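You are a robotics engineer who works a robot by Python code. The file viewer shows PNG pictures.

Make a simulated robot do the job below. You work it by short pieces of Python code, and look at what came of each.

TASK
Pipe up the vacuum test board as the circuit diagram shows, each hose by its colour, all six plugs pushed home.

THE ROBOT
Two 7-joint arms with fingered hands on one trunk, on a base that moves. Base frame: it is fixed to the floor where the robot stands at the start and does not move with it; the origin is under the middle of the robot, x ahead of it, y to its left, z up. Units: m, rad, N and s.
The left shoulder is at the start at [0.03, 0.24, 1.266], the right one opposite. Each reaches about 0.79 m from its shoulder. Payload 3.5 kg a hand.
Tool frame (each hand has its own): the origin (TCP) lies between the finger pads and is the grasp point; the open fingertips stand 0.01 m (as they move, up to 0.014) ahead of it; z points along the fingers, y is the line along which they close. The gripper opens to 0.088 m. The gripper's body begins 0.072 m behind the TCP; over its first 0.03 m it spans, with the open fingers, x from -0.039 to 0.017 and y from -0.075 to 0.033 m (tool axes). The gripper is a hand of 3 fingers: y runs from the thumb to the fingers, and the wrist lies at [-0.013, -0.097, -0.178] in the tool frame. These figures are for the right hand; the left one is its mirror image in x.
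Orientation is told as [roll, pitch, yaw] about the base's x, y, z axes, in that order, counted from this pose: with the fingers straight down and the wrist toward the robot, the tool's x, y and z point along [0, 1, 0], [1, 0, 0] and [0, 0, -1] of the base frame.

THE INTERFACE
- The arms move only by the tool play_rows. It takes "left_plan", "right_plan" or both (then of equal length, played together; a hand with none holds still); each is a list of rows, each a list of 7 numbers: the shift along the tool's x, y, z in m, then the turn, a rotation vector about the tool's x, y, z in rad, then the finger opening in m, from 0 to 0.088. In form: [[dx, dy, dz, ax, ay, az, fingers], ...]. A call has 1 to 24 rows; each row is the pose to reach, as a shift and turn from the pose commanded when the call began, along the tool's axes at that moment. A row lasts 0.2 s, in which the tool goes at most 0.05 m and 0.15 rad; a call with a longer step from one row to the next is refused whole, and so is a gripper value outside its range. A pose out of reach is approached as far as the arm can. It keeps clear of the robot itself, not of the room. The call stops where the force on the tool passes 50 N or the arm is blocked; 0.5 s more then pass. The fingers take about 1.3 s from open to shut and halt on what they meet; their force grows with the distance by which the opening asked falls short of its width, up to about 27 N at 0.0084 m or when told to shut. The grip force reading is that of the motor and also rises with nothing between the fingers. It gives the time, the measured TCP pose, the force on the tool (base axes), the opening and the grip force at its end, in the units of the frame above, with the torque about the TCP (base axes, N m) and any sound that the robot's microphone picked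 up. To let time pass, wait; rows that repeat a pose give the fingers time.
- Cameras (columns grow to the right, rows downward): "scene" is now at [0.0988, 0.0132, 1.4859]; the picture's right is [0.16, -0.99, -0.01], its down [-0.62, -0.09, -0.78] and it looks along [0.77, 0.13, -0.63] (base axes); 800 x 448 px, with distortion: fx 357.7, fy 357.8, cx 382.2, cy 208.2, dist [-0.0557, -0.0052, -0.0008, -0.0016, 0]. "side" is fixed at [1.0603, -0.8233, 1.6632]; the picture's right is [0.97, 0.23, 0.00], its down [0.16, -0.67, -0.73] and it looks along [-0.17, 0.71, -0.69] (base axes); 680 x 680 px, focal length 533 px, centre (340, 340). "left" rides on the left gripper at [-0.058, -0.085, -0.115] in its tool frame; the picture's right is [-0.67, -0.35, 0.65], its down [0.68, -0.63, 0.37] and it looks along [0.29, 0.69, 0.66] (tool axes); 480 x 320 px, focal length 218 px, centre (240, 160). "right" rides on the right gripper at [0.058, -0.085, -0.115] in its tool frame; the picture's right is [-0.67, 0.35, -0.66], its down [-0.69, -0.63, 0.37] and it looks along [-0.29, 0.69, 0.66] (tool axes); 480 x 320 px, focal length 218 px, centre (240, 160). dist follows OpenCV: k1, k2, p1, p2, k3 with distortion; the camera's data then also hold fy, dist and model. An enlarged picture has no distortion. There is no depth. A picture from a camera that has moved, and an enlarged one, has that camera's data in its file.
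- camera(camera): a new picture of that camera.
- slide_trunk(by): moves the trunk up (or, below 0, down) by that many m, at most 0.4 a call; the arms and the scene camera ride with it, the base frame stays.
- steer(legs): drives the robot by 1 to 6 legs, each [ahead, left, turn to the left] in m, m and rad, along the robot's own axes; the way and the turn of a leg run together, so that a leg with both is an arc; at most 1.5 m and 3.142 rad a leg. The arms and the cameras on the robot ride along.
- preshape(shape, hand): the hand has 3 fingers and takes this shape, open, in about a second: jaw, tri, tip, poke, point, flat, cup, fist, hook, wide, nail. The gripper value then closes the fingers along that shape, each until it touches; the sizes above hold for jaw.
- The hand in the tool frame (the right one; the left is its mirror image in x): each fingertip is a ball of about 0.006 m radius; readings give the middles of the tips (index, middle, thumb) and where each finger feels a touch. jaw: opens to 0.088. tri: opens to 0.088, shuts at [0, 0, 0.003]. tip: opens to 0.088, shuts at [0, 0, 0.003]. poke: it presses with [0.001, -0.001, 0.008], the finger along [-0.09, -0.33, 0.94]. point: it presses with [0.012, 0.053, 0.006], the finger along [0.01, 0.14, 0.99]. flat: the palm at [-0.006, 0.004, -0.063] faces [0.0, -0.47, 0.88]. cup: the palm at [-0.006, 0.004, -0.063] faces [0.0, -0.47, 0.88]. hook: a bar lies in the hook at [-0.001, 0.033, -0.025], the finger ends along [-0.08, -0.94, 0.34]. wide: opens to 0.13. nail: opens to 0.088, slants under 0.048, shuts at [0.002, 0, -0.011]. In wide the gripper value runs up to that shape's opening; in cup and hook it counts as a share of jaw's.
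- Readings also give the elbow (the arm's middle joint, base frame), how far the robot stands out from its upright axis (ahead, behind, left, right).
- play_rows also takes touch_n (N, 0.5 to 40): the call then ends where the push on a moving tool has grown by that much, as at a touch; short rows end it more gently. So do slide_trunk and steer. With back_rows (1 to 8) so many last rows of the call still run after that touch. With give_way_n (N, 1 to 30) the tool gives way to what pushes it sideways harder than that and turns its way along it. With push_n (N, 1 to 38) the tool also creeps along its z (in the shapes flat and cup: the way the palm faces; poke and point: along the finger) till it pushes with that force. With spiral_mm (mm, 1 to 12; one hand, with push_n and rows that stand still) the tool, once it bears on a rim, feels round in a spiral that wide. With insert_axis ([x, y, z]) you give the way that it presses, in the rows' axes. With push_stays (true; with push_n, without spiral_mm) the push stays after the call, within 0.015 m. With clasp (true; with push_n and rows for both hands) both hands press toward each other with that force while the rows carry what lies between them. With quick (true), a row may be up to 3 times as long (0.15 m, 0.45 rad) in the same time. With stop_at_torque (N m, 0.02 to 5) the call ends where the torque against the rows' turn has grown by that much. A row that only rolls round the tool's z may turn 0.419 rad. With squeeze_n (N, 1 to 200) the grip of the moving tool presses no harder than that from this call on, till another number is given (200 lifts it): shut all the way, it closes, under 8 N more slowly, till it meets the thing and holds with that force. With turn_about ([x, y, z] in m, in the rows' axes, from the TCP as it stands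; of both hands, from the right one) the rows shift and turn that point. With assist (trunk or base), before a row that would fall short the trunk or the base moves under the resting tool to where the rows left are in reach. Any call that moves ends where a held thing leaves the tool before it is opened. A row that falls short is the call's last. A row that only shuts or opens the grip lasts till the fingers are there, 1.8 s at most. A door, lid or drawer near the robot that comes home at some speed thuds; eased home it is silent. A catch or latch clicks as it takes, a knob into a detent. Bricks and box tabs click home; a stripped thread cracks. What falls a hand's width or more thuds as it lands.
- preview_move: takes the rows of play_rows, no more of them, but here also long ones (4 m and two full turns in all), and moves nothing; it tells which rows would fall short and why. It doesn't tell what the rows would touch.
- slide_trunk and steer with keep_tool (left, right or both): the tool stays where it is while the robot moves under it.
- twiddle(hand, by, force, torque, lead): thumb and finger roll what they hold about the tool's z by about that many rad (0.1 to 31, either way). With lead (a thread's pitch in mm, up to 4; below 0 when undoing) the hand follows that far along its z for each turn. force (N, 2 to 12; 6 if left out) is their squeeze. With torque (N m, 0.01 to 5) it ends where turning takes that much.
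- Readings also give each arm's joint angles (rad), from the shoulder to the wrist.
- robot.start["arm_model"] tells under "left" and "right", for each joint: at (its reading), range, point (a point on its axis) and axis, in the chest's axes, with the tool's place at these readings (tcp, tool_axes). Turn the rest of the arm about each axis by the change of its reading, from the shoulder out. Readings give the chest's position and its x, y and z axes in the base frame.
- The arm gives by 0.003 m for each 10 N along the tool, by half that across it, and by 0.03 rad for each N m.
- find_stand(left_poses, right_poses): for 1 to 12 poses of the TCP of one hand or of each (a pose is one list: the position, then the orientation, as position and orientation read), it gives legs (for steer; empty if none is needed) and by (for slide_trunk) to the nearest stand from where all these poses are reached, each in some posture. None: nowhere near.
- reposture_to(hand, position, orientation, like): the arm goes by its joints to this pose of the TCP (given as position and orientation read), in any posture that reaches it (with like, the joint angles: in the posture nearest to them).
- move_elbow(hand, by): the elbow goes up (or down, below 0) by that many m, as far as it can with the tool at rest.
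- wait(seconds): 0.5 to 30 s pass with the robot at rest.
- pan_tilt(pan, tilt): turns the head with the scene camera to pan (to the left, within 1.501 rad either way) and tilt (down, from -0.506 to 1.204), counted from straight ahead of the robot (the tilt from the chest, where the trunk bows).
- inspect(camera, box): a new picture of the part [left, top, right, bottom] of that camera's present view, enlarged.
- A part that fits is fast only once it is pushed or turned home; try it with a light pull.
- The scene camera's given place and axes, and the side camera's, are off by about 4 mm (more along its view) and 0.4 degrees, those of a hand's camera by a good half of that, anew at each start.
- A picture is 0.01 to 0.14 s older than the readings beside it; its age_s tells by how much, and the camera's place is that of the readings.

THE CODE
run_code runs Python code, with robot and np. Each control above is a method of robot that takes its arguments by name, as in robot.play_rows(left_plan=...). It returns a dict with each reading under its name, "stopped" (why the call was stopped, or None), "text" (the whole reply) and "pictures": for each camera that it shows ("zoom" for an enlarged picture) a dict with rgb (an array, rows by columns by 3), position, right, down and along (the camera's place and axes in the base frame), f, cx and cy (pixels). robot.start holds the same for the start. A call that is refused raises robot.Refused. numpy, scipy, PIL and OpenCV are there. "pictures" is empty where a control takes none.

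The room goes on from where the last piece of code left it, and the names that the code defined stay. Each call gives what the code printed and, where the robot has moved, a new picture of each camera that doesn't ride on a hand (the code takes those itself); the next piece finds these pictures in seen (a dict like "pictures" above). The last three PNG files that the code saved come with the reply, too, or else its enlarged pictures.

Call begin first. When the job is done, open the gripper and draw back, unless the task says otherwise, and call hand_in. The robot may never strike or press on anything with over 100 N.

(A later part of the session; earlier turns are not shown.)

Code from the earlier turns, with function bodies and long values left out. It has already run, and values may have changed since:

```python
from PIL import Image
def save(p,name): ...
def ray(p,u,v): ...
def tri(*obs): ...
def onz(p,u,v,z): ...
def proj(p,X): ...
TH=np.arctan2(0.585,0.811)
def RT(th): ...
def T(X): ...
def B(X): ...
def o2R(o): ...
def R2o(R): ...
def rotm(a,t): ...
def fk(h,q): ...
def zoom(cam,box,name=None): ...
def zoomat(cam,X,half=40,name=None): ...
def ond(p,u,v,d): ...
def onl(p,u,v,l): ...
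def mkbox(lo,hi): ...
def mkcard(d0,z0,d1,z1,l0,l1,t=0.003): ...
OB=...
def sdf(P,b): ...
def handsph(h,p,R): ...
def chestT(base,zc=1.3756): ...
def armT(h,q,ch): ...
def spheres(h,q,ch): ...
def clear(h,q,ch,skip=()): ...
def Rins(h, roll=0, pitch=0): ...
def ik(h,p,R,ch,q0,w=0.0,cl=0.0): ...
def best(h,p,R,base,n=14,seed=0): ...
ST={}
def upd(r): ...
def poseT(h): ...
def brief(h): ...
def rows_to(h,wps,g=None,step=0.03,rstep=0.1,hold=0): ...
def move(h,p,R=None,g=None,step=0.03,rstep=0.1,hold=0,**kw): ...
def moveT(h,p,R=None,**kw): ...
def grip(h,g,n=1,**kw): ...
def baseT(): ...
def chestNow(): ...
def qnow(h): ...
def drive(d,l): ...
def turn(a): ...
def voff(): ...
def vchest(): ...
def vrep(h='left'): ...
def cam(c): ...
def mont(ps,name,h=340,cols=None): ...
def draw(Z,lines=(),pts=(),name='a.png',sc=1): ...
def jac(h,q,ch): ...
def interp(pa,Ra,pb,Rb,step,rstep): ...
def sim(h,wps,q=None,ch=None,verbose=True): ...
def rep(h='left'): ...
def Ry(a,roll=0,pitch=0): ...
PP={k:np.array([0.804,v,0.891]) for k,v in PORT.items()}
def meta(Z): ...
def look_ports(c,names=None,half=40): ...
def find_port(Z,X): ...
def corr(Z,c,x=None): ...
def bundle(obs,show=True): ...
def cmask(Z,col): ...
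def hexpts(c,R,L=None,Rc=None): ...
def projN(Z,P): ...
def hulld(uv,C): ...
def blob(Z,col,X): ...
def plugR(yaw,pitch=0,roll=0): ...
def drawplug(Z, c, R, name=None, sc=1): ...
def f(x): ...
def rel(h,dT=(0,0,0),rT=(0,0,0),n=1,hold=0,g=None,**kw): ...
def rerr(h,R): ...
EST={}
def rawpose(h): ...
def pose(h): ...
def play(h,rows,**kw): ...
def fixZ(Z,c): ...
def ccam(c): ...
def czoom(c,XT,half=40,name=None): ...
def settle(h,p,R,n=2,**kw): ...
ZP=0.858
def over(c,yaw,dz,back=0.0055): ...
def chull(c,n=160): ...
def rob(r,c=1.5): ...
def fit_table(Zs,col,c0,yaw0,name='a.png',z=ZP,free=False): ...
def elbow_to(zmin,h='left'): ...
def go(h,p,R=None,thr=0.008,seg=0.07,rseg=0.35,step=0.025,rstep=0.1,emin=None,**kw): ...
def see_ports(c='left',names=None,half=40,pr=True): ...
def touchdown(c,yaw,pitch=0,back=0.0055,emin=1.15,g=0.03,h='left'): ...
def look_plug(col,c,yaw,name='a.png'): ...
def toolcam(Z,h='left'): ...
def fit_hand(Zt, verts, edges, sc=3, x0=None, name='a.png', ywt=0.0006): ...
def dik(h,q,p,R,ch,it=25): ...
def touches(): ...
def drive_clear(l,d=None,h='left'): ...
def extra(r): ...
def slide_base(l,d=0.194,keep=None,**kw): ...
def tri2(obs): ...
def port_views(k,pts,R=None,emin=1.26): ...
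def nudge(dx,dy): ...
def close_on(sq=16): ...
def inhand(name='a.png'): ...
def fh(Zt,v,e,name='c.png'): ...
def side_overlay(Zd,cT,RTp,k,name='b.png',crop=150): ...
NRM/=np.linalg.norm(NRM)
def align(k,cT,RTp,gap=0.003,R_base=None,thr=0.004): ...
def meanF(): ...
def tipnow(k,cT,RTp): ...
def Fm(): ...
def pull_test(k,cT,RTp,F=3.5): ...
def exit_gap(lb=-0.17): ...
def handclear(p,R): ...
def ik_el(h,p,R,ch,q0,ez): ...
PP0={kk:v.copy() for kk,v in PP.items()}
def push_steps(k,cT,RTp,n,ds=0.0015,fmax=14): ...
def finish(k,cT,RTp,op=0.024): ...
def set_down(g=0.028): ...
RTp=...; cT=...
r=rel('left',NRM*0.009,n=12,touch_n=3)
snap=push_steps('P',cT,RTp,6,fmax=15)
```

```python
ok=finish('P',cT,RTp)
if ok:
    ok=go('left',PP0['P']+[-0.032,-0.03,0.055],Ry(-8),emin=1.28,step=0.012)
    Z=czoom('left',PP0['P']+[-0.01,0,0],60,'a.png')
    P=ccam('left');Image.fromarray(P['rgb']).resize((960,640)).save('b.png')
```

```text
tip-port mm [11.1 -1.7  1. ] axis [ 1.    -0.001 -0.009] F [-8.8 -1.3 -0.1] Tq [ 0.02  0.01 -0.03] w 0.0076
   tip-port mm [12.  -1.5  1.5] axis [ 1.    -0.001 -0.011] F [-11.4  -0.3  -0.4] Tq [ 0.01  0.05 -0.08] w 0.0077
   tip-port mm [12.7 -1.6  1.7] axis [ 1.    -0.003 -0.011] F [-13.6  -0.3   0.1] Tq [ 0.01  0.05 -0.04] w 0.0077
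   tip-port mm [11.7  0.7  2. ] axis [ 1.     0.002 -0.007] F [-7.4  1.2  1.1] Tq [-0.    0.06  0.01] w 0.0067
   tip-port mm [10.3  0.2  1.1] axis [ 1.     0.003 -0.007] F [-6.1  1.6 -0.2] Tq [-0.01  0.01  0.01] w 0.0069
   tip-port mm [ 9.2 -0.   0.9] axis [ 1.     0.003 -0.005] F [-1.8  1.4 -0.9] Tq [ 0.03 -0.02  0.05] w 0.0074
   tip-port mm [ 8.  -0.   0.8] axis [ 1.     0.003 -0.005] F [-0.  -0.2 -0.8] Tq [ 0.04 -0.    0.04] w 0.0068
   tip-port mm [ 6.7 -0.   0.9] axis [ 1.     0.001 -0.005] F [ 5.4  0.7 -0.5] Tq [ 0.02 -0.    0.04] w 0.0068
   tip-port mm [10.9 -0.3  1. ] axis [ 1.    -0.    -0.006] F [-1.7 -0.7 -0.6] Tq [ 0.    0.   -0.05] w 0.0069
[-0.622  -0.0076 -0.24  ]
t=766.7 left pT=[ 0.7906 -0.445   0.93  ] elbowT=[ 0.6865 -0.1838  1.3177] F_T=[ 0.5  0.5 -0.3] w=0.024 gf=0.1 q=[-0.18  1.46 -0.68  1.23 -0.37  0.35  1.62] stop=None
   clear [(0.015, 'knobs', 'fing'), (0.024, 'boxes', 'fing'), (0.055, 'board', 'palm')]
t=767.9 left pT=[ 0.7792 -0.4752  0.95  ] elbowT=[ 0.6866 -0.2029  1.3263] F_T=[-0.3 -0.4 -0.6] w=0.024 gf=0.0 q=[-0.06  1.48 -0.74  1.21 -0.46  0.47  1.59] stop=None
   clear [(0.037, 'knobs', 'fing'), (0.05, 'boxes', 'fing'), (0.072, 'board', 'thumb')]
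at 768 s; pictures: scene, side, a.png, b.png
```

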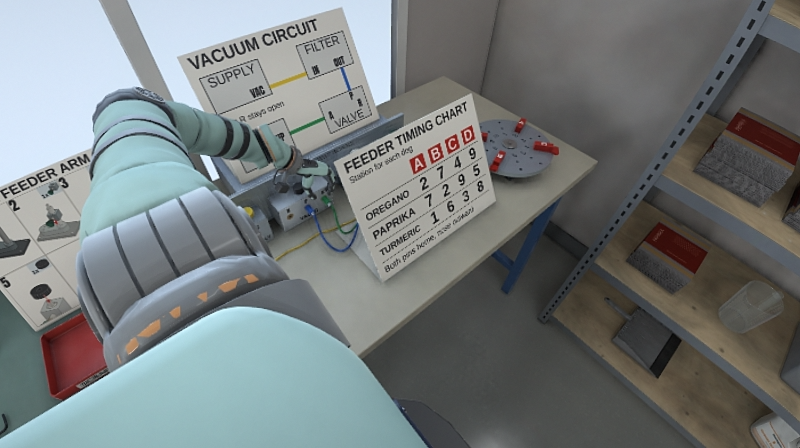

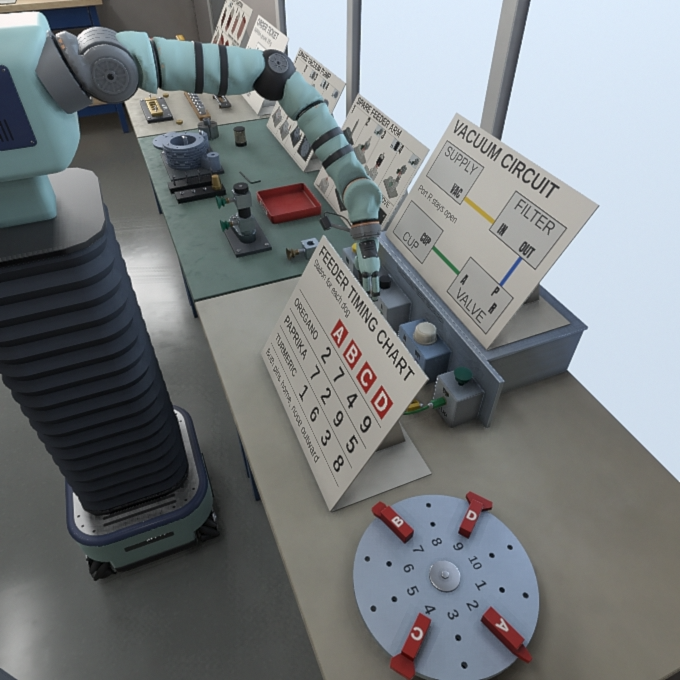

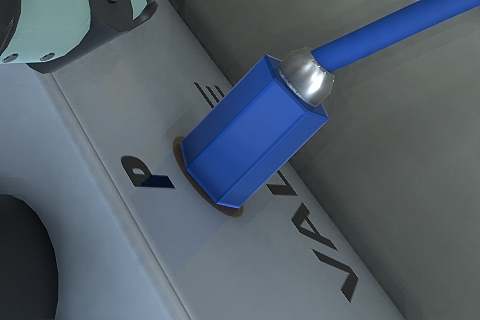

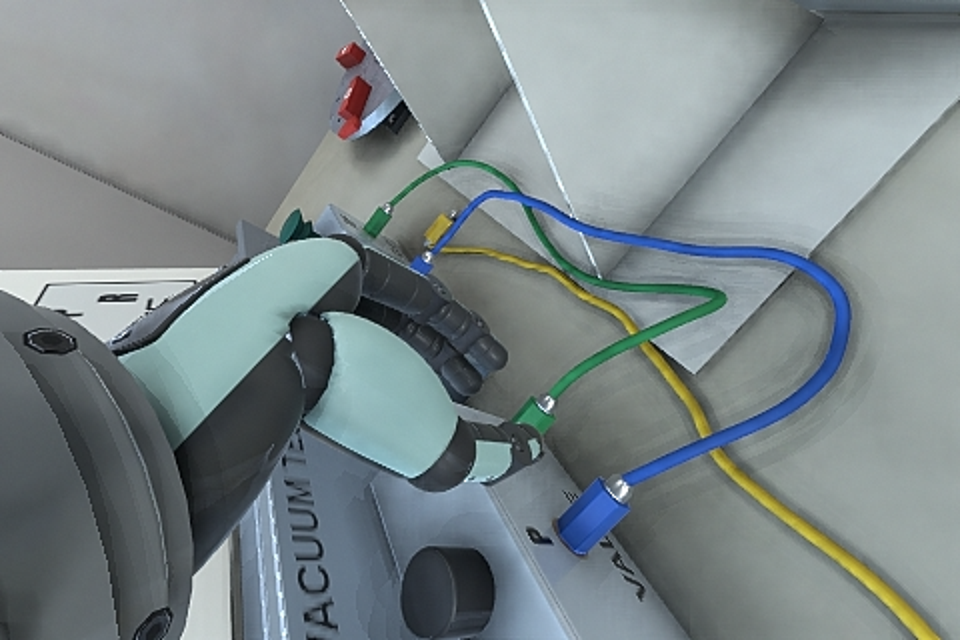

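```python
for k,v in OB.items(): print(k, v if not callable(v) else 'fn')
Z=czoom('left',[0.755,-0.73,0.858],40,'a.png')
Z=czoom('left',[0.74,-0.56,0.858],80,'b.png')
```

```text
chart (array([ 0.6145, -0.6715,  0.985 ]), array([[ 0.8712,  0.    ,  0.4909],
       [ 0.    ,  1.    ,  0.    ],
       [-0.4909,  0.    ,  0.8712]]), array([0.003 , 0.2015, 0.1538]))
prop (array([ 0.6595, -0.67  ,  0.9475]), array([[ 0.9624,  0.    , -0.2717],
       [-0.    ,  1.    ,  0.    ],
       [ 0.2717,  0.    ,  0.9624]]), array([0.031 , 0.125 , 0.1086]))
board (array([ 0.874 , -0.5365,  0.9165]), array([[1., 0., 0.],
       [0., 1., 0.],
       [0., 0., 1.]]), array([0.006 , 0.2835, 0.0655]))
riser (array([ 0.985 , -0.54  ,  0.9105]), array([[1., 0., 0.],
       [0., 1., 0.],
       [0., 0., 1.]]), array([0.115 , 0.24  , 0.0595]))
diag (array([ 0.966 , -0.5375,  1.113 ]), array([[ 0.8682,  0.    ,  0.4961],
       [ 0.    ,  1.    ,  0.    ],
       [-0.4961,  0.    ,  0.8682]]), array([0.003 , 0.2125, 0.1532]))
boxes (array([ 0.8405, -0.535 ,  0.8905]), array([[1., 0., 0.],
       [0., 1., 0.],
       [0., 0., 1.]]), array([0.0295, 0.265 , 0.0395]))
knobs (array([ 0.84 , -0.535,  0.904]), array([[1., 0., 0.],
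       [0., 1., 0.],
       [0., 0., 1.]]), array([0.02 , 0.25 , 0.053]))
table (array([ 0.818, -0.145,  0.831]), array([[1., 0., 0.],
       [0., 1., 0.],
       [0., 0., 1.]]), array([0.382, 1.145, 0.02 ]))
disc (array([ 0.645 , -1.0475,  0.878 ]), array([[1., 0., 0.],
       [0., 1., 0.],
       [0., 0., 1.]]), array([0.135 , 0.1325, 0.027 ]))
feeder (array([ 0.6225, -0.0225,  0.9355]), array([[1., 0., 0.],
       [0., 1., 0.],
       [0., 0., 1.]]), array([0.0575, 0.0625, 0.0845]))
card2 (array([0.981 , 0.0025, 0.9855]), array([[ 0.8566,  0.    ,  0.5159],
       [ 0.    ,  1.    ,  0.    ],
       [-0.5159,  0.    ,  0.8566]]), array([0.003 , 0.2075, 0.157 ]))
part (array([ 0.74  , -0.1475,  0.8705]), array([[1., 0., 0.],
       [0., 1., 0.],
       [0., 0., 1.]]), array([0.05  , 0.0225, 0.0195]))
at 768 s; pictures: a.png, b.png
```

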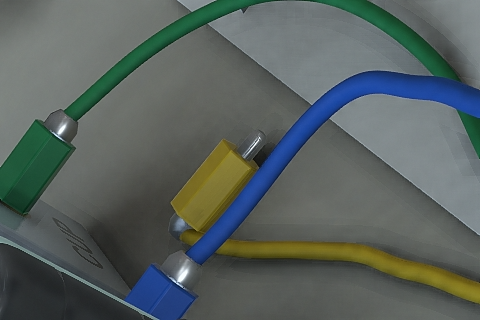

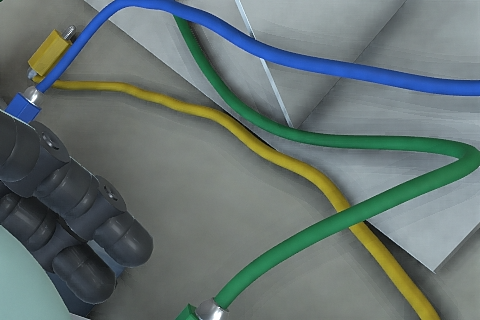

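```python
for l_ in (-0.58,-0.53):
  for d_ in (0.73,0.745,0.76,0.775):
    print('l',l_,'d',d_)
    for yw in (-90,-75,-60,-45,-30,0,20):
        best=[]
        for ro in (-20,-10,0,10,20,30):
            hc=handclear((d_,l_,0.861),Ry(yw,ro))[0]
            best.append(f"{hc[0]*1000:4.0f}{hc[1][:2]}")
        print('   yaw',yw,' '.join(best))
```

```text
l -0.58 d 0.73
   yaw -90  -49di  -21bo  -22pr  -28pr  -33pr  -39pr
   yaw -75  -47bo  -21bo  -19pr  -24pr  -29pr  -37pr
   yaw -60  -47bo  -17bo  -13pr  -19pr  -23pr  -32pr
   yaw -45  -35bo   -9kn   -6pr  -11pr  -15pr  -24pr
   yaw -30  -22kn    4kn    2pr   -2pr   -7pr  -14pr
   yaw 0   12pr   11pr   12pr    9pr  -16pr  -30pr
   yaw 20   -1pr   -5ch   -7ch  -16pr  -39pr  -32pr
l -0.58 d 0.745
   yaw -90  -62di  -27di   -7kn  -13pr  -18pr  -24pr
   yaw -75  -60di  -26di   -8kn  -10pr  -15pr  -22pr
   yaw -60  -50di  -25kn   -7kn   -4pr   -9pr  -17pr
   yaw -45  -45bo  -21kn   -3kn    4pr   -1pr   -9pr
   yaw -30  -23kn  -10kn    5kn   13pr    8pr    0pr
   yaw 0   13kn   24kn   26pr    9pr  -13pr  -15pr
   yaw 20    9pr    8ch    5pr  -16pr  -28pr  -18pr
l -0.58 d 0.76
   yaw -90  -51di  -40di  -14kn    1pr   -4pr  -10pr
   yaw -75  -53di  -40di  -14kn    2kn   -0pr   -8pr
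   yaw -60  -63di  -31di  -13kn    2kn    6pr   -3pr
   yaw -45  -47bo  -25kn  -11kn    3kn   14pr    5pr
   yaw -30  -38kn  -22kn   -6kn    7kn   18kn   15pr
   yaw 0    0kn    9kn   14kn   14pr   -0pr   -1pr
   yaw 20   22pr   21ch    5pr  -16pr  -13pr   -3pr
l -0.58 d 0.775
   yaw -90  -51ri  -53di  -23bo   -7bo    3bo    5pr
   yaw -75  -41bo  -53di  -18di   -6bo    3bo    7pr
   yaw -60  -50di  -44di  -14kn   -5kn    5bo   12pr
   yaw -45  -57di  -29di  -14kn   -4kn    7kn   15bo
   yaw -30  -46bo  -25kn  -13kn   -2kn    7kn   15kn
   yaw 0  -10kn   -5kn    1kn    6kn    8kn    8kn
   yaw 20   12bo   10bo    5pr   -7pr   -1bo   -4bo
l -0.53 d 0.73
   yaw -90  -49di  -21bo   -1pr   -6pr   -9pr  -12pr
   yaw -75  -47bo  -21bo  -10pr  -11pr  -18pr  -21pr
   yaw -60  -47bo  -17bo  -13pr  -19pr  -22pr  -32pr
   yaw -45  -35bo   -9kn   -6pr  -11pr  -15pr  -24pr
   yaw -30  -22kn    4kn    2pr   -2pr   -7pr  -14pr
   yaw 0   24pr   17pr   14pr   13pr    9ch    7ch
   yaw 20   20pr    9ch   -2ch   -4ch   -1ch  -14pr
l -0.53 d 0.745
   yaw -90  -62di  -27di   -7kn   -1pr   -5pr   -9pr
   yaw -75  -60di  -26di   -8kn  -10pr  -12pr  -21pr
   yaw -60  -50di  -25kn   -7kn   -4pr   -9pr  -17pr
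   yaw -45  -45bo  -21kn   -3kn    4pr   -1pr   -9pr
   yaw -30  -23kn  -10kn    5kn   13pr    8pr    0pr
   yaw 0   13kn   24kn   27kn   27pr   22ch   10pr
   yaw 20   32pr   19ch   10ch    9ch   11pr  -11pr
l -0.53 d 0.76
   yaw -90  -51di  -40di  -14kn    3kn    0pr   -4pr
   yaw -75  -53di  -40di  -14kn    2kn   -0pr   -8pr
   yaw -60  -63di  -31di  -13kn    2kn    6pr   -3pr
   yaw -45  -47bo  -25kn  -11kn    3kn   14pr    5pr
   yaw -30  -38kn  -22kn   -6kn    7kn   18kn   15pr
   yaw 0    0kn    9kn   14kn   18kn   20kn   16pr
   yaw 20   27bo   25bo   23bo   19bo   13pr   -0pr
l -0.53 d 0.775
   yaw -90  -51ri  -53di  -23bo   -7bo    3bo    8pr
   yaw -75  -41bo  -53di  -18di   -6bo    3bo    7pr
   yaw -60  -50di  -44di  -14kn   -5kn    5bo   12pr
   yaw -45  -57di  -29di  -14kn   -4kn    7kn   15bo
   yaw -30  -46bo  -25kn  -13kn   -2kn    7kn   15kn
   yaw 0  -10kn   -5kn    1kn    6kn    8kn    8kn
   yaw 20   12bo   10bo    8bo    4bo   -1bo   -4bo
at 768 s; pictures: none, as the robot has not moved
```

```python
ok=go('left',(0.745,-0.40,0.975),Ry(-10),emin=1.28) and go('left',(0.70,-0.33,0.97),Ry(0),emin=1.28)
grip('left',0.03)
c=np.array([0.748,-0.253,ZP]);yaw=93
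Z=czoom('left',c,60);c,yaw=fit_table([Z],'yellow',c,yaw,'a.png')
path=[((0.71,-0.29,0.96),Ry(30)),((0.73,-0.27,0.94),Ry(60)),(over(c,yaw,0.04),Ry(yaw))]
print(sim('left',path+[(over(c,yaw,0.0),Ry(yaw))]))
print(handclear(over(c,yaw,0.002),Ry(yaw)))
```

```text
t=769.8 left pT=[ 0.7453 -0.3999  0.9755] elbowT=[ 0.6879 -0.1444  1.3768] F_T=[-0.3  0.5  0.2] w=0.024 gf=0.0 q=[-0.68  1.6  -0.26  1.54 -0.16  0.34  1.33] stop=None
   clear [(0.076, 'chart', 'palm2'), (0.08, 'knobs', 'fing'), (0.091, 'boxes', 'fing')]
t=771.8 left pT=[ 0.7003 -0.33    0.9699] elbowT=[ 0.6713 -0.0703  1.3796] F_T=[ 1.   1.2 -0.7] w=0.024 gf=0.0 q=[-1.12  1.42  0.09  1.83 -0.04  0.04  1.31] stop=None
   clear [(0.111, 'knobs', 'fing'), (0.115, 'chart', 'palm2'), (0.116, 'boxes', 'fing')]
plug yellow [ 0.749  -0.2528] yaw 88.1 roll,dz,pitch [ 0.0468 -0.      0.    ] med 0.43
   sim [ 0.71 -0.29  0.96] q [-1.13  1.11  0.2   1.96  0.35 -0.42  1.3 ] elb [0.634 0.002 1.339] (0.083, 'knobs', 'fing') 0.0002
   sim [ 0.73 -0.27  0.94] q [-0.99  0.84  0.25  1.97  0.43 -0.9   1.59] elb [0.592 0.026 1.27 ] (0.048, 'knobs', 'fing') 0.0
   sim [ 0.7488 -0.2583  0.898 ] q [-0.77  0.62  0.28  1.83  0.45 -1.29  1.88] elb [0.555 0.002 1.192] (0.024, 'boxes', 'fing') 0.0
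   sim [ 0.7488 -0.2583  0.858 ] q [-0.7   0.6   0.22  1.69  0.35 -1.18  1.88] elb [ 0.551 -0.013  1.175] (0.024, 'boxes', 'fing') 0.0
(array([-0.7007,  0.5974,  0.2156,  1.6868,  0.3452, -1.1827,  1.8821]), (0.024, 'boxes', 'fing'), np.float64(0.00019864000564427352))
[(0.024, 'boxes', 'fing'), (0.04, 'knobs', 'fing')]
at 773 s; pictures: scene, side, a.png
```

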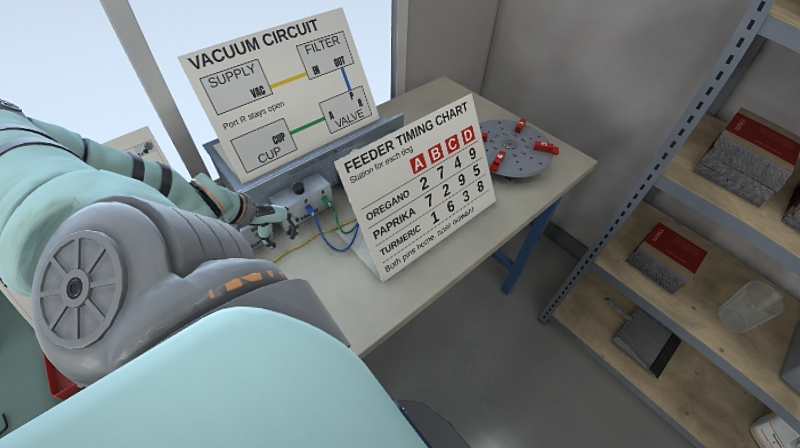

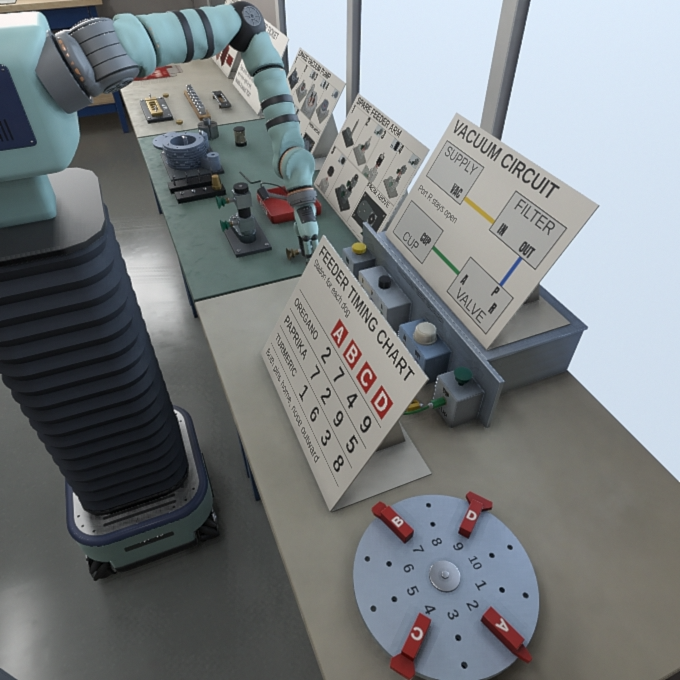

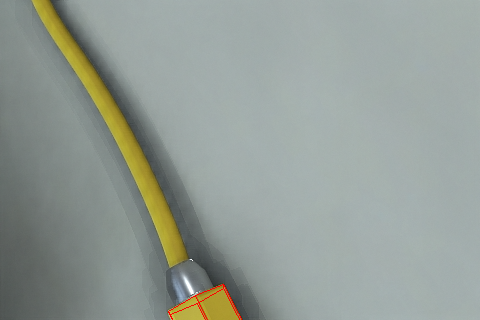

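```python
yaw=91
ok=go('left',*path[0]) and go('left',*path[1])
Z1=czoom('left',c,50)
ok=ok and go('left',over(c,yaw,0.05)+[0.0,0.012,0],Ry(80))
Z2=czoom('left',c,50)
c,yaw=fit_table([Z1,Z2],'yellow',c,yaw,'a.png')
```

```text
t=774.9 left pT=[ 0.7098 -0.2899  0.9596] elbowT=[ 0.6441 -0.0179  1.3588] F_T=[-0.3 -1.   0.1] w=0.0287 gf=0.0 q=[-1.15  1.2   0.14  1.95  0.13 -0.41  1.57] stop=None
   clear [(0.083, 'knobs', 'fing'), (0.088, 'boxes', 'fing'), (0.105, 'feeder', 'wrist')]
t=777.2 left pT=[ 0.7303 -0.2704  0.9398] elbowT=[0.6177 0.0047 1.3014] F_T=[ 0.4 -0.1  0. ] w=0.0287 gf=0.0 q=[-1.03  1.    0.15  1.96  0.35 -0.87  1.82] stop=None
   clear [(0.049, 'knobs', 'fing'), (0.053, 'boxes', 'fing'), (0.096, 'board', 'fing')]
t=778.8 left pT=[ 0.7491 -0.2456  0.9076] elbowT=[0.5959 0.0049 1.2569] F_T=[ 0.7 -0.7  0. ] w=0.0287 gf=0.1 q=[-0.91  0.85  0.15  1.86  0.42 -1.09  1.99] stop=None
   clear [(0.031, 'boxes', 'fing'), (0.048, 'knobs', 'fing'), (0.076, 'board', 'fing')]
plug yellow [ 0.7486 -0.2532] yaw 89.0 roll,dz,pitch [ 0.0424 -0.     -0.0024] med 0.94
at 779 s; pictures: scene, side, a.png
```

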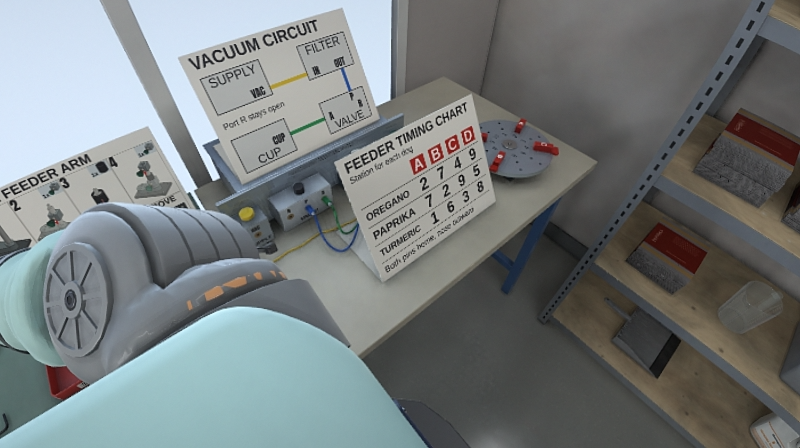

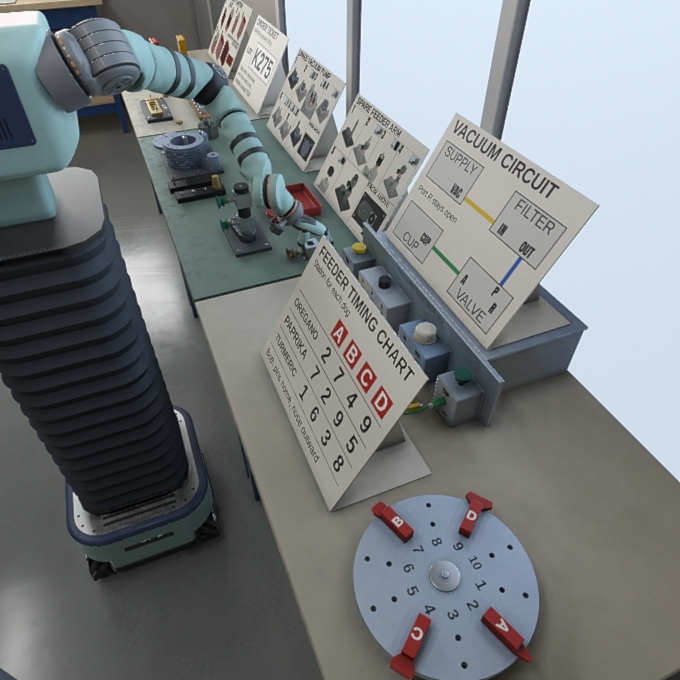

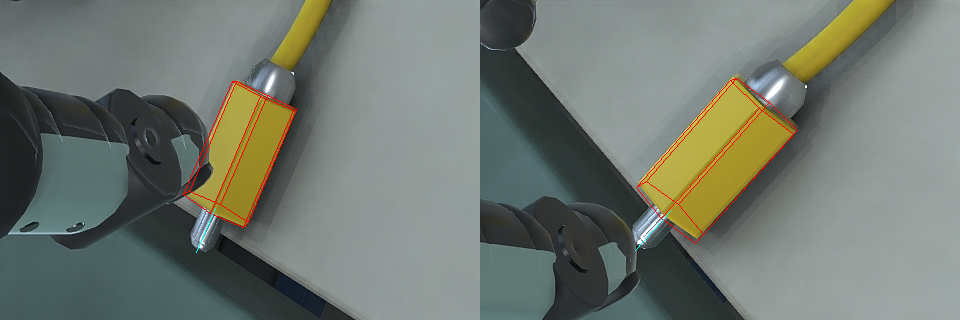

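```python
ch0=chestNow();print(ch0, baseT())
print(armT('left',qnow('left'),ch0)[2].round(3))
print([ (j['range']) for j in robot.start['arm_model']['left']['joints']] if 'joints' in robot.start['arm_model']['left'] else robot.start['arm_model']['left'])
```

```text
(array([ 0.1486, -0.1466,  1.3699]), array([[-0.0067,  1.    ,  0.0007],
       [-1.    , -0.0067,  0.0008],
       [ 0.0007, -0.0007,  1.    ]])) [ 0.1485 -0.1808 -1.5739]
[[ 0.322 -0.185  1.371]
 [ 0.387 -0.17   1.378]
 [ 0.446 -0.11   1.347]
 [ 0.595  0.012  1.254]
 [ 0.628 -0.052  1.19 ]
 [ 0.655 -0.214  1.086]
 [ 0.687 -0.22   1.042]]
{'at': [0.44454, -0.17733, -0.05952, 2.14222, 0.66148, -2.41466, 0.96918], 'range': [[-1.15192, 2.96706], [-0.40143, 2.56563], [-2.56563, 2.56563], [0.03491, 2.51327], [-2.86234, 2.86234], [-2.86234, 2.86234], [-3.00197, 3.00197]], 'point': [[0.0376, 0.1735, 0.0011], [0.0462, 0.2403, 0.0029], [0.0808, 0.222, -0.0785], [0.1874, 0.1741, -0.2563], [0.26, 0.1621, -0.1948], [0.365, 0.1532, -0.0314], [0.3997, 0.1532, -0.0741]], 'axis': [[0.0005, -0.9554, -0.2952], [0.9021, -0.1269, 0.4125], [-0.3836, 0.2022, 0.9011], [-0.2511, -0.9618, 0.109], [-0.5401, 0.0458, -0.8404], [-0.869, -0.4908, -0.0634], [-0.6318, -0.0006, 0.7751]], 'slides': [False, False, False, False, False, False, False], 'tcp': [0.4686, 0.1406, -0.2054], 'tool_axes': [[-0.0007, 1.0, 0.0002], [0.9993, 0.0007, 0.0381], [0.0381, 0.0002, -0.9993]]}
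at 779 s; pictures: none, as the robot has not moved
```

```python
def simbase(q,ch,p,R,db,n=12):
    w=(9,);em=0
    for i in range(1,n+1):
        c_=(ch[0]+np.array([db[0],db[1],0])*i/n,ch[1]);q,e=dik('left',q,np.array(p),R,c_);w=min(w,clear('left',q,c_)[0]);em=max(em,e)
    return q,c_,w,em
p0,R0=poseT('left');b0=baseT()
lift=[((0.735,-0.22,0.92),Ry(89)),((0.70,-0.16,1.00),Ry(85)),((0.66,-0.14,1.10),Ry(80)),((0.62,-0.14,1.18),Ry(75)),((0.60,-0.16,1.25),Ry(70))]
lay=[((0.60,-0.14,1.15),Ry(60)),((0.65,-0.16,1.06),Ry(40)),((0.71,-0.22,0.99),Ry(15)),((0.745,-0.29,0.93),Ry(0)),(PP0['VAC']+[-0.034,0,0.002],Ry(0)),(PP0['VAC']+[-0.019,0,0.002],Ry(0))]
for bd,bl in [(0.15,0.0),(0.15,0.08),(0.18,0.08),(0.18,0.14),(0.12,0.04)]:
    q_,ch_,w_,e_=simbase(qnow('left'),ch0,p0,R0,(bd-b0[0],bl-b0[1]))
    print('base',bd,bl,w_,round(e_,4),q_.round(2))
    for nm,pa in (('pick',[(over(c,yaw,0.0),Ry(yaw))]),('lift',lift),('lay',lay[:4]),('ins',lay[4:])):
        q_,w_,e_=sim('left',pa,q=q_,ch=ch_,verbose=False);print('    ',nm,w_,round(e_,4),q_.round(2))
```

```text
base 0.15 0.0 (0.029, 'boxes', 'fing') 0.0 [-0.32  0.87  0.01  1.62  0.62 -1.44  1.97]
     pick (0.024, 'boxes', 'fing') 0.0 [-0.17  0.75 -0.06  1.38  0.51 -1.44  2.07]
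     lift (0.028, 'feeder', 'fore4') 0.0924 [-1.14  1.31  1.31  2.5   2.   -2.27  2.59]
     lay (0.056, 'boxes', 'fing') 0.1197 [ 0.29  1.57 -1.34  1.39  0.76  0.22  0.79]
     ins (0.003, 'boxes', 'fing') 0.0 [ 0.46  1.38 -1.62  0.97  0.53  0.48  1.  ]
base 0.15 0.08 (0.029, 'boxes', 'fing') 0.0 [-0.04  0.83 -0.08  1.39  0.62 -1.48  1.92]
     pick (0.024, 'boxes', 'fing') 0.0 [ 0.11  0.72 -0.14  1.1   0.5  -1.41  2.02]
     lift (0.026, 'feeder', 'fore4') 0.0002 [-0.89  1.64  1.01  2.48  1.99 -2.24  2.71]
     lay (0.056, 'boxes', 'fing') 0.0225 [ 0.83  1.4  -1.95  1.16  0.81  0.31  0.94]
     ins (0.003, 'boxes', 'fing') 0.0 [ 0.75  1.11 -2.15  0.58  0.65  0.67  1.18]
base 0.18 0.08 (0.029, 'boxes', 'fing') 0.0 [-0.06  0.78 -0.07  1.48  0.6  -1.57  1.99]
     pick (0.019, 'feeder', 'fore3') 0.0 [ 0.08  0.68 -0.13  1.21  0.48 -1.51  2.09]
     lift (0.02, 'feeder', 'fore4') 0.0998 [ 0.85 -0.12  0.84  2.5   0.1  -2.85  0.8 ]
     lay (0.074, 'feeder', 'thumb') 0.3436 [-1.14  2.36  0.37  1.62 -0.86 -0.49  2.99]
     ins (0.09, 'chart', 'fing') 0.4283 [-1.14  2.37  0.38  1.51 -0.91 -0.54  2.99]
base 0.18 0.14 (0.029, 'boxes', 'fing') 0.0 [ 0.15  0.75 -0.14  1.26  0.58 -1.54  1.94]
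     pick (0.024, 'boxes', 'fing') 0.0 [ 0.31  0.65 -0.21  0.91  0.45 -1.42  2.04]
     lift (0.025, 'feeder', 'fore4') 0.0 [ 0.81 -0.1   0.73  2.43  0.15 -2.83  1.04]
     lay (0.054, 'feeder', 'fore4') 0.002 [ 0.18  0.7   0.27  1.05  1.24 -1.09 -0.3 ]
     ins (0.004, 'boxes', 'fing') 0.0001 [ 0.55  0.76  0.34  0.27  1.37 -0.91 -0.93]
base 0.12 0.04 (0.029, 'boxes', 'fing') 0.0 [-0.16  0.9  -0.04  1.42  0.65 -1.37  1.88]
     pick (0.024, 'boxes', 'fing') 0.0 [ 0.    0.78 -0.1   1.15  0.52 -1.34  1.98]
     lift (0.031, 'boxes', 'fing') 0.0137 [-1.14  1.44  1.23  2.5   1.87 -2.13  2.48]
     lay (0.056, 'boxes', 'fing') 0.1318 [ 0.65  1.46 -1.78  1.14  0.62  0.39  1.  ]
     ins (0.004, 'boxes', 'fing') 0.0 [ 0.6   1.14 -1.94  0.48  0.46  0.77  1.18]
at 779 s; pictures: none, as the robot has not moved
```

```python
def simseq(seq,q=None,ch=None,b=None):
    q=qnow('left') if q is None else q;ch=ch or chestNow();b=np.array(baseT()[:2]) if b is None else b
    for s in seq:
        if s[0]=='a':
            q,w,e=sim('left',[(s[1],s[2])],q=q,ch=ch,verbose=False)
        elif s[0]=='k':
            p,R,_=armT('left',q,ch);db=np.array(s[1])-b;q,ch,w,e=simbase(q,ch,p,R,db);b=np.array(s[1])
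        else:
            db=np.array(s[1])-b;w=(9,);e=0
            for i in range(1,13):
                c_=(ch[0]+np.r_[db,0]*i/12,ch[1]);w=min(w,clear('left',q,c_)[0])
            ch=c_;b=np.array(s[1])
        p,R,pts=armT('left',q,ch)
        print(s[0],'base',b.round(2),'tcp',p.round(3),'q',q.round(2),'elbz',pts[3][2].round(2),w,round(e,4))
    return q,ch,b
seq=[('k',(0.14,0.0)),('a',over(c,yaw,0.0),Ry(yaw)),('a',(0.748,-0.235,0.92),Ry(88)),('a',(0.75,-0.19,1.0),Ry(80)),('b',(0.14,0.06)),('a',(0.755,-0.12,1.10),Ry(70)),('a',(0.755,-0.11,1.18),Ry(65)),
 ('b',(-0.05,0.04)),('b',(-0.2,-0.03)),('a',(0.47,-0.19,1.10),Ry(65)),('b',(-0.12,-0.03)),('a',(0.58,-0.19,1.02),Ry(45)),('b',(-0.02,-0.05)),('a',(0.68,-0.24,0.97),Ry(20)),('k',(0.15,-0.05)),('a',(0.745,-0.29,0.93),Ry(0)),('a',PP0['VAC']+[-0.034,0,0.002],Ry(0)),('a',PP0['VAC']+[-0.019,0,0.002],Ry(0))]
simseq(seq)
r=upd(robot.pan_tilt(pan=-1.45,tilt=0.9))
```

```text
k base [0.14 0.  ] tcp [ 0.747 -0.244  0.908] q [-0.33  0.88  0.01  1.6   0.62 -1.41  1.95] elbz 1.18 (0.031, 'boxes', 'fing') 0.0
a base [0.14 0.  ] tcp [ 0.749 -0.259  0.858] q [-0.16  0.77 -0.05  1.35  0.51 -1.41  2.05] elbz 1.15 (0.024, 'boxes', 'fing') 0.0
a base [0.14 0.  ] tcp [ 0.748 -0.235  0.92 ] q [-0.32  0.83  0.08  1.63  0.66 -1.59  2.06] elbz 1.17 (0.027, 'boxes', 'fing') 0.0
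a base [0.14 0.  ] tcp [ 0.75 -0.19  1.  ] q [-0.63  0.96  0.3   1.94  0.83 -1.59  1.97] elbz 1.23 (0.054, 'boxes', 'fing') 0.0
b base [0.14 0.06] tcp [ 0.75 -0.13  1.  ] q [-0.63  0.96  0.3   1.94  0.83 -1.59  1.97] elbz 1.23 (0.043, 'feeder', 'thumb') 0
a base [0.14 0.06] tcp [ 0.755 -0.12   1.1  ] q [-0.87  1.07  0.64  2.11  1.1  -1.57  1.76] elbz 1.3 (0.05, 'feeder', 'thumb') 0.0
a base [0.14 0.06] tcp [ 0.755 -0.11   1.18 ] q [-0.98  1.08  0.96  2.18  1.37 -1.67  1.62] elbz 1.33 (0.132, 'feeder', 'thumb') 0.0
b base [-0.05  0.04] tcp [ 0.565 -0.13   1.18 ] q [-0.98  1.08  0.96  2.18  1.37 -1.67  1.62] elbz 1.33 (0.185, 'feeder', 'fing') 0
b base [-0.2  -0.03] tcp [ 0.415 -0.2    1.18 ] q [-0.98  1.08  0.96  2.18  1.37 -1.67  1.62] elbz 1.33 (0.189, 'feeder', 'fing') 0
a base [-0.2  -0.03] tcp [ 0.47 -0.19  1.1 ] q [-0.85  0.98  0.75  1.93  1.13 -1.4   1.36] elbz 1.28 (0.159, 'feeder', 'fing') 0.0
b base [-0.12 -0.03] tcp [ 0.55 -0.19  1.1 ] q [-0.85  0.98  0.75  1.93  1.13 -1.4   1.36] elbz 1.28 (0.147, 'feeder', 'thumb') 0
a base [-0.12 -0.03] tcp [ 0.58 -0.19  1.02] q [-0.76  0.95  0.59  1.61  1.18 -0.92  0.63] elbz 1.26 (0.077, 'feeder', 'thumb') 0.0
b base [-0.02 -0.05] tcp [ 0.68 -0.21  1.02] q [-0.76  0.95  0.59  1.61  1.18 -0.92  0.63] elbz 1.26 (0.078, 'feeder', 'thumb') 0
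a base [-0.02 -0.05] tcp [ 0.68 -0.24  0.97] q [-0.56  0.97  0.45  1.29  1.66 -0.83 -0.27] elbz 1.23 (0.081, 'feeder', 'wrist') 0.0
k base [ 0.15 -0.05] tcp [ 0.68 -0.24  0.97] q [-0.77  0.73  0.39  1.99  0.99 -0.9   0.45] elbz 1.21 (0.081, 'feeder', 'wrist') 0.0
a base [ 0.15 -0.05] tcp [ 0.745 -0.29   0.93 ] q [-0.51  0.98  0.19  1.45  1.67 -0.71 -0.44] elbz 1.23 (0.056, 'boxes', 'fing') 0.0
a base [ 0.15 -0.05] tcp [ 0.777 -0.304  0.897] q [-0.33  0.92  0.17  1.16  1.79 -0.79 -0.68] elbz 1.2 (0.018, 'boxes', 'fing') 0.0
a base [ 0.15 -0.05] tcp [ 0.792 -0.304  0.897] q [-0.29  0.92  0.19  1.08  1.84 -0.83 -0.74] elbz 1.19 (0.003, 'boxes', 'fing') 0.0
at 781 s; pictures: scene, side
```

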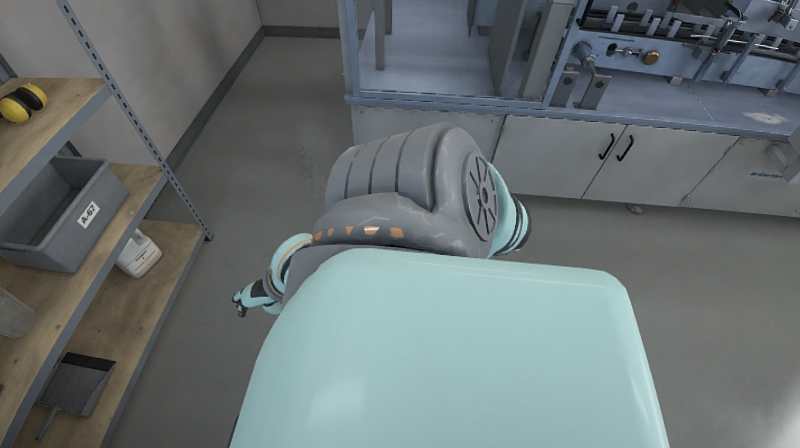

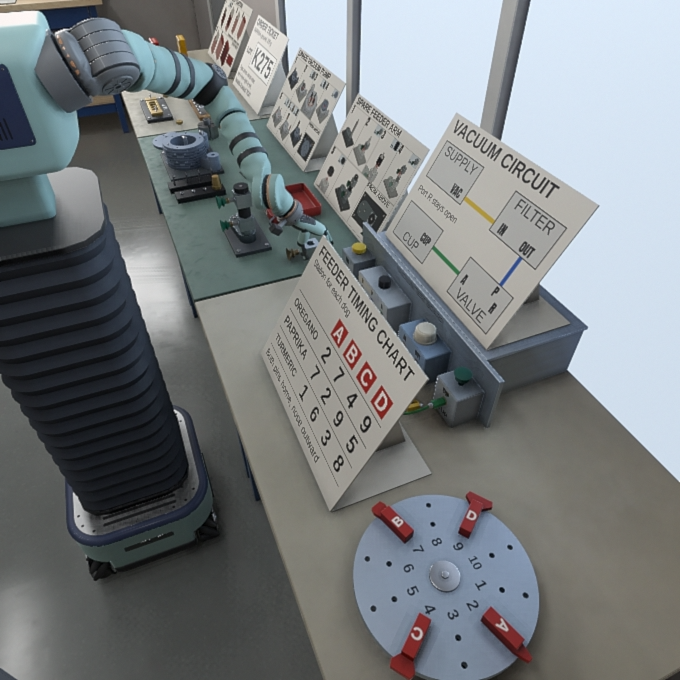

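```python
P=seen['scene']
for uv in [(636,211),(540,195),(790,213)]:
    print(T(onz(P,*uv,0.03)).round(2))
for uv in [(350,103),(560,110),(790,135)]:
    print('top',[T(onz(P,*uv,z)).round(2) for z in (0.7,0.9)])
print({k:v for k,v in ST.items() if 'stand' in k or 'out' in k})
print(T(ST['right_elbow']),poseT('right')[0])
r=upd(robot.pan_tilt(pan=0.95,tilt=0.85))
```

```text
[-1.29  1.12  0.03]
[-1.34  0.57  0.03]
[-1.39  2.17  0.03]
top [array([-1.15, -0.45,  0.7 ]), array([-0.87, -0.39,  0.9 ])]
top [array([-1.21,  0.41,  0.7 ]), array([-0.92,  0.28,  0.9 ])]
top [array([-1.21,  1.45,  0.7 ]), array([-0.92,  1.08,  0.9 ])]
{'stands out': [0.302, 0.264, 0.653, 0.471], "left joints allow a turn about the tool's z of": [5.585, -2.793], 'left hand out of reach, approached as far as the arm can': 'row 1', "right joints allow a turn about the tool's z of": [0.873, -5.934]}
[-0.2483 -0.0448  1.1534] [-0.1505 -0.4135  0.9516]
at 784 s; pictures: scene, side
```

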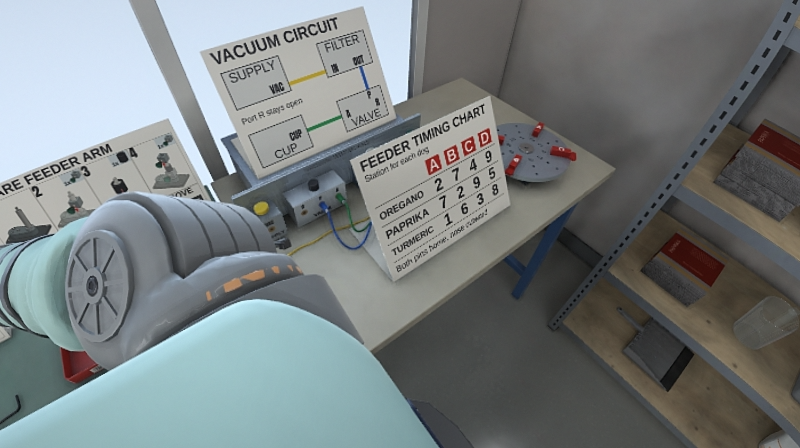

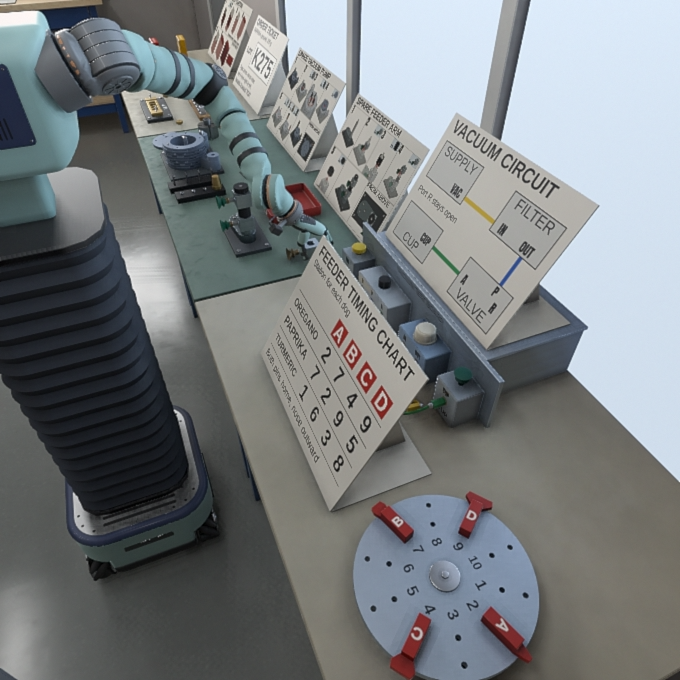

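```python
r=slide_base(0.0,d=0.14,keep='left');rep()
Z2=czoom('left',c,50);c,yaw=fit_table([Z2],'yellow',c,yaw,'b.png')
R=touchdown(c,yaw,back=0.006,emin=1.14)
if R is not None:
    c2,y2=look_plug('yellow',c,yaw,'a.png')
```

```text
base [ 0.1403  0.0025 -1.5759] None
t=788.4 left pT=[ 0.7487 -0.2459  0.9065] elbowT=[0.6111 0.0504 1.1837] F_T=[ 0.3  0.4 -0.2] w=0.0287 gf=0.1 q=[-0.33  0.88  0.02  1.61  0.62 -1.43  1.96] stop=None
   clear [(0.03, 'boxes', 'fing'), (0.047, 'knobs', 'fing'), (0.053, 'feeder', 'fore5')]
plug yellow [ 0.75  -0.252] yaw 88.3 roll,dz,pitch [-0.025  -0.     -0.0008] med 0.15
t=790.5 left pT=[ 0.7511 -0.2578  0.8882] elbowT=[0.5855 0.0055 1.1473] F_T=[0.8 0.1 0. ] w=0.0286 gf=0.1 q=[-0.17  0.74  0.06  1.45  0.6  -1.66  2.17] stop=None
   clear [(0.029, 'boxes', 'fing'), (0.039, 'feeder', 'fore3'), (0.044, 'knobs', 'palm2')]
  > stopped in row 9 (left hand): the force on the tool changed by as much as was asked; the commanded pose now lies on the row's line, as far along as the tool got
t=793.5 left pT=[ 0.7514 -0.2578  0.8599] elbowT=[ 0.5801 -0.0014  1.1419] F_T=[0.1 0.3 0.8] w=0.0291 gf=0.1 q=[-0.13  0.71  0.01  1.34  0.52 -1.55  2.17] stop=stopped in row 9 (left hand): the force on the tool changed by as much as was asked; the commanded pose now lies on the row's line, as far along as the tool got
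   clear [(0.025, 'feeder', 'fore3'), (0.029, 'boxes', 'fing'), (0.03, 'table', 'fing')]
[[-0.0048, 0.0211, 0.0021], [0.0098, 0.0207, 0.0037], [-0.0002, -0.022, 0.0022]]
plug yellow [ 0.7501 -0.2501] yaw 87.8 roll,dz,pitch [-0.0381  0.     -0.    ] med 1.25
table 0.8501 plug centre in tool [ 0.0076 -0.0015  0.0028]
at 794 s; pictures: scene, side, b.png, a.png
```

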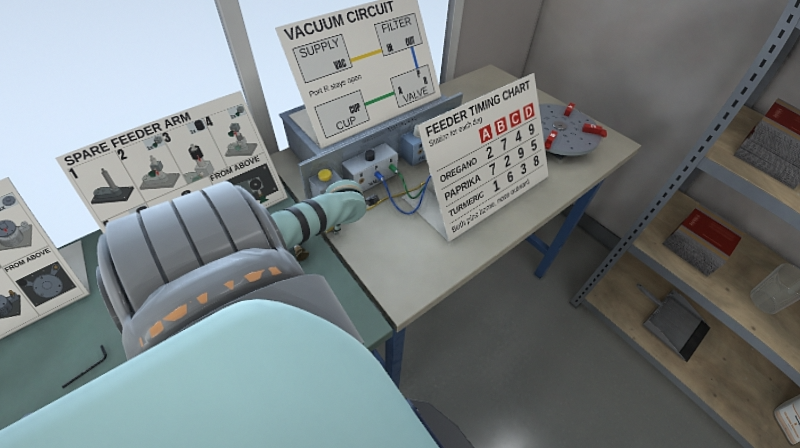

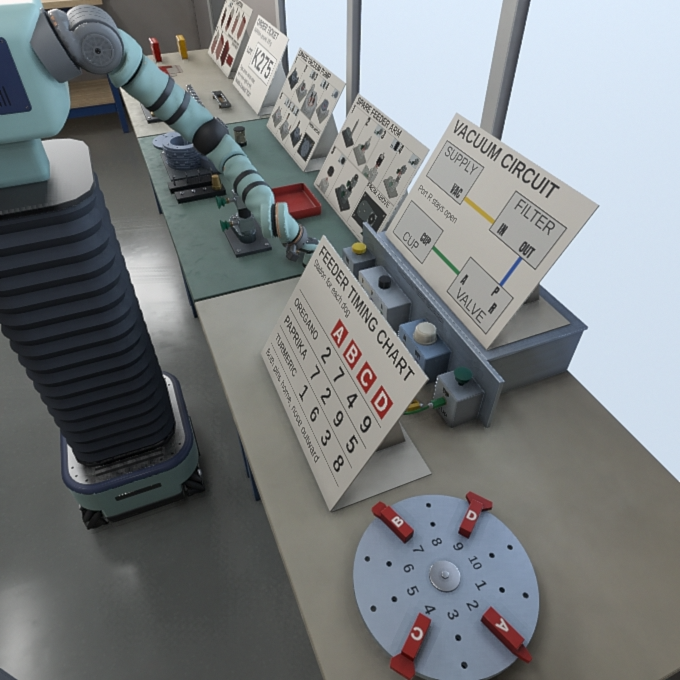

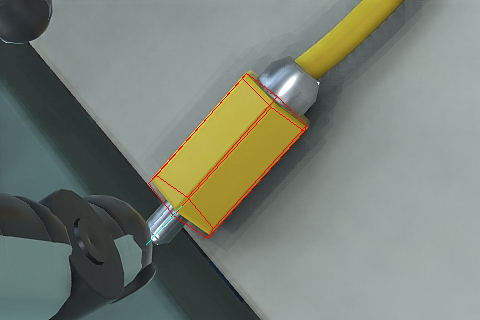

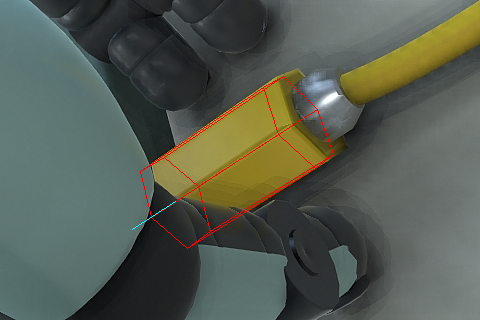

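```python
p,Rr=poseT('left');print(p,Rr.round(3),np.degrees(np.arctan2(Rr[1,0],Rr[0,0])),yaw,y2)
Z=czoom('left',c2,50);Image.fromarray(Z['rgb']).resize((960,640),Image.LANCZOS).save('a.png')
print(T(Z['position']),(RT(TH).T@np.array([Z['right'],Z['down'],Z['along']]).T).T@Rr)
```

```text
[ 0.7514 -0.2578  0.8599] [[ 0.029  1.     0.002]
 [ 1.    -0.029 -0.002]
 [-0.001  0.002 -1.   ]] 88.3500026183101 88.31182737101823 87.84853909772612
[ 0.6712 -0.3286  0.9781] [[-0.717  -0.2265  0.6592]
 [ 0.5689 -0.7367  0.3657]
 [ 0.4028  0.6372  0.657 ]]
at 794 s; pictures: a.png
```

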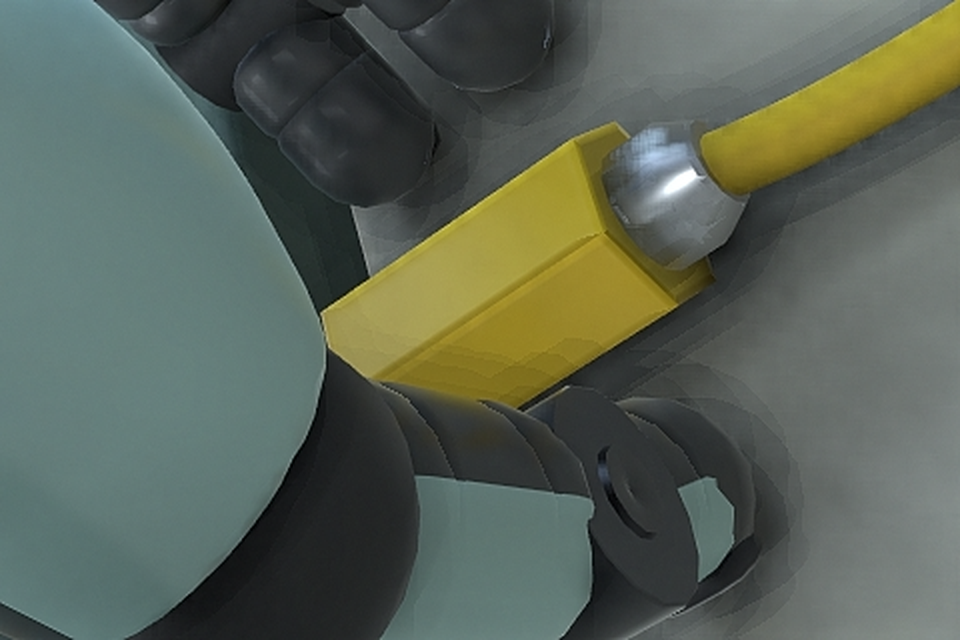

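```python
pr,Rraw=rawpose('left');Rt=RT(TH).T@Rraw;print(T(pr),np.degrees(np.arctan2(Rt[1,0],Rt[0,0])))
pf,Rf,_=armT('left',qnow('left'),chestNow());print(pf,np.degrees(np.arctan2(Rf[1,0],Rf[0,0])))
print(EST)
```

```text
[ 0.7514 -0.2578  0.8599] 88.3500026183101
[ 0.7519 -0.2551  0.8603] 98.13532271429555
{'left': (array([0.7602, 0.2305, 0.8599]), 4.9e-07)}
at 794 s; pictures: none, as the robot has not moved
```

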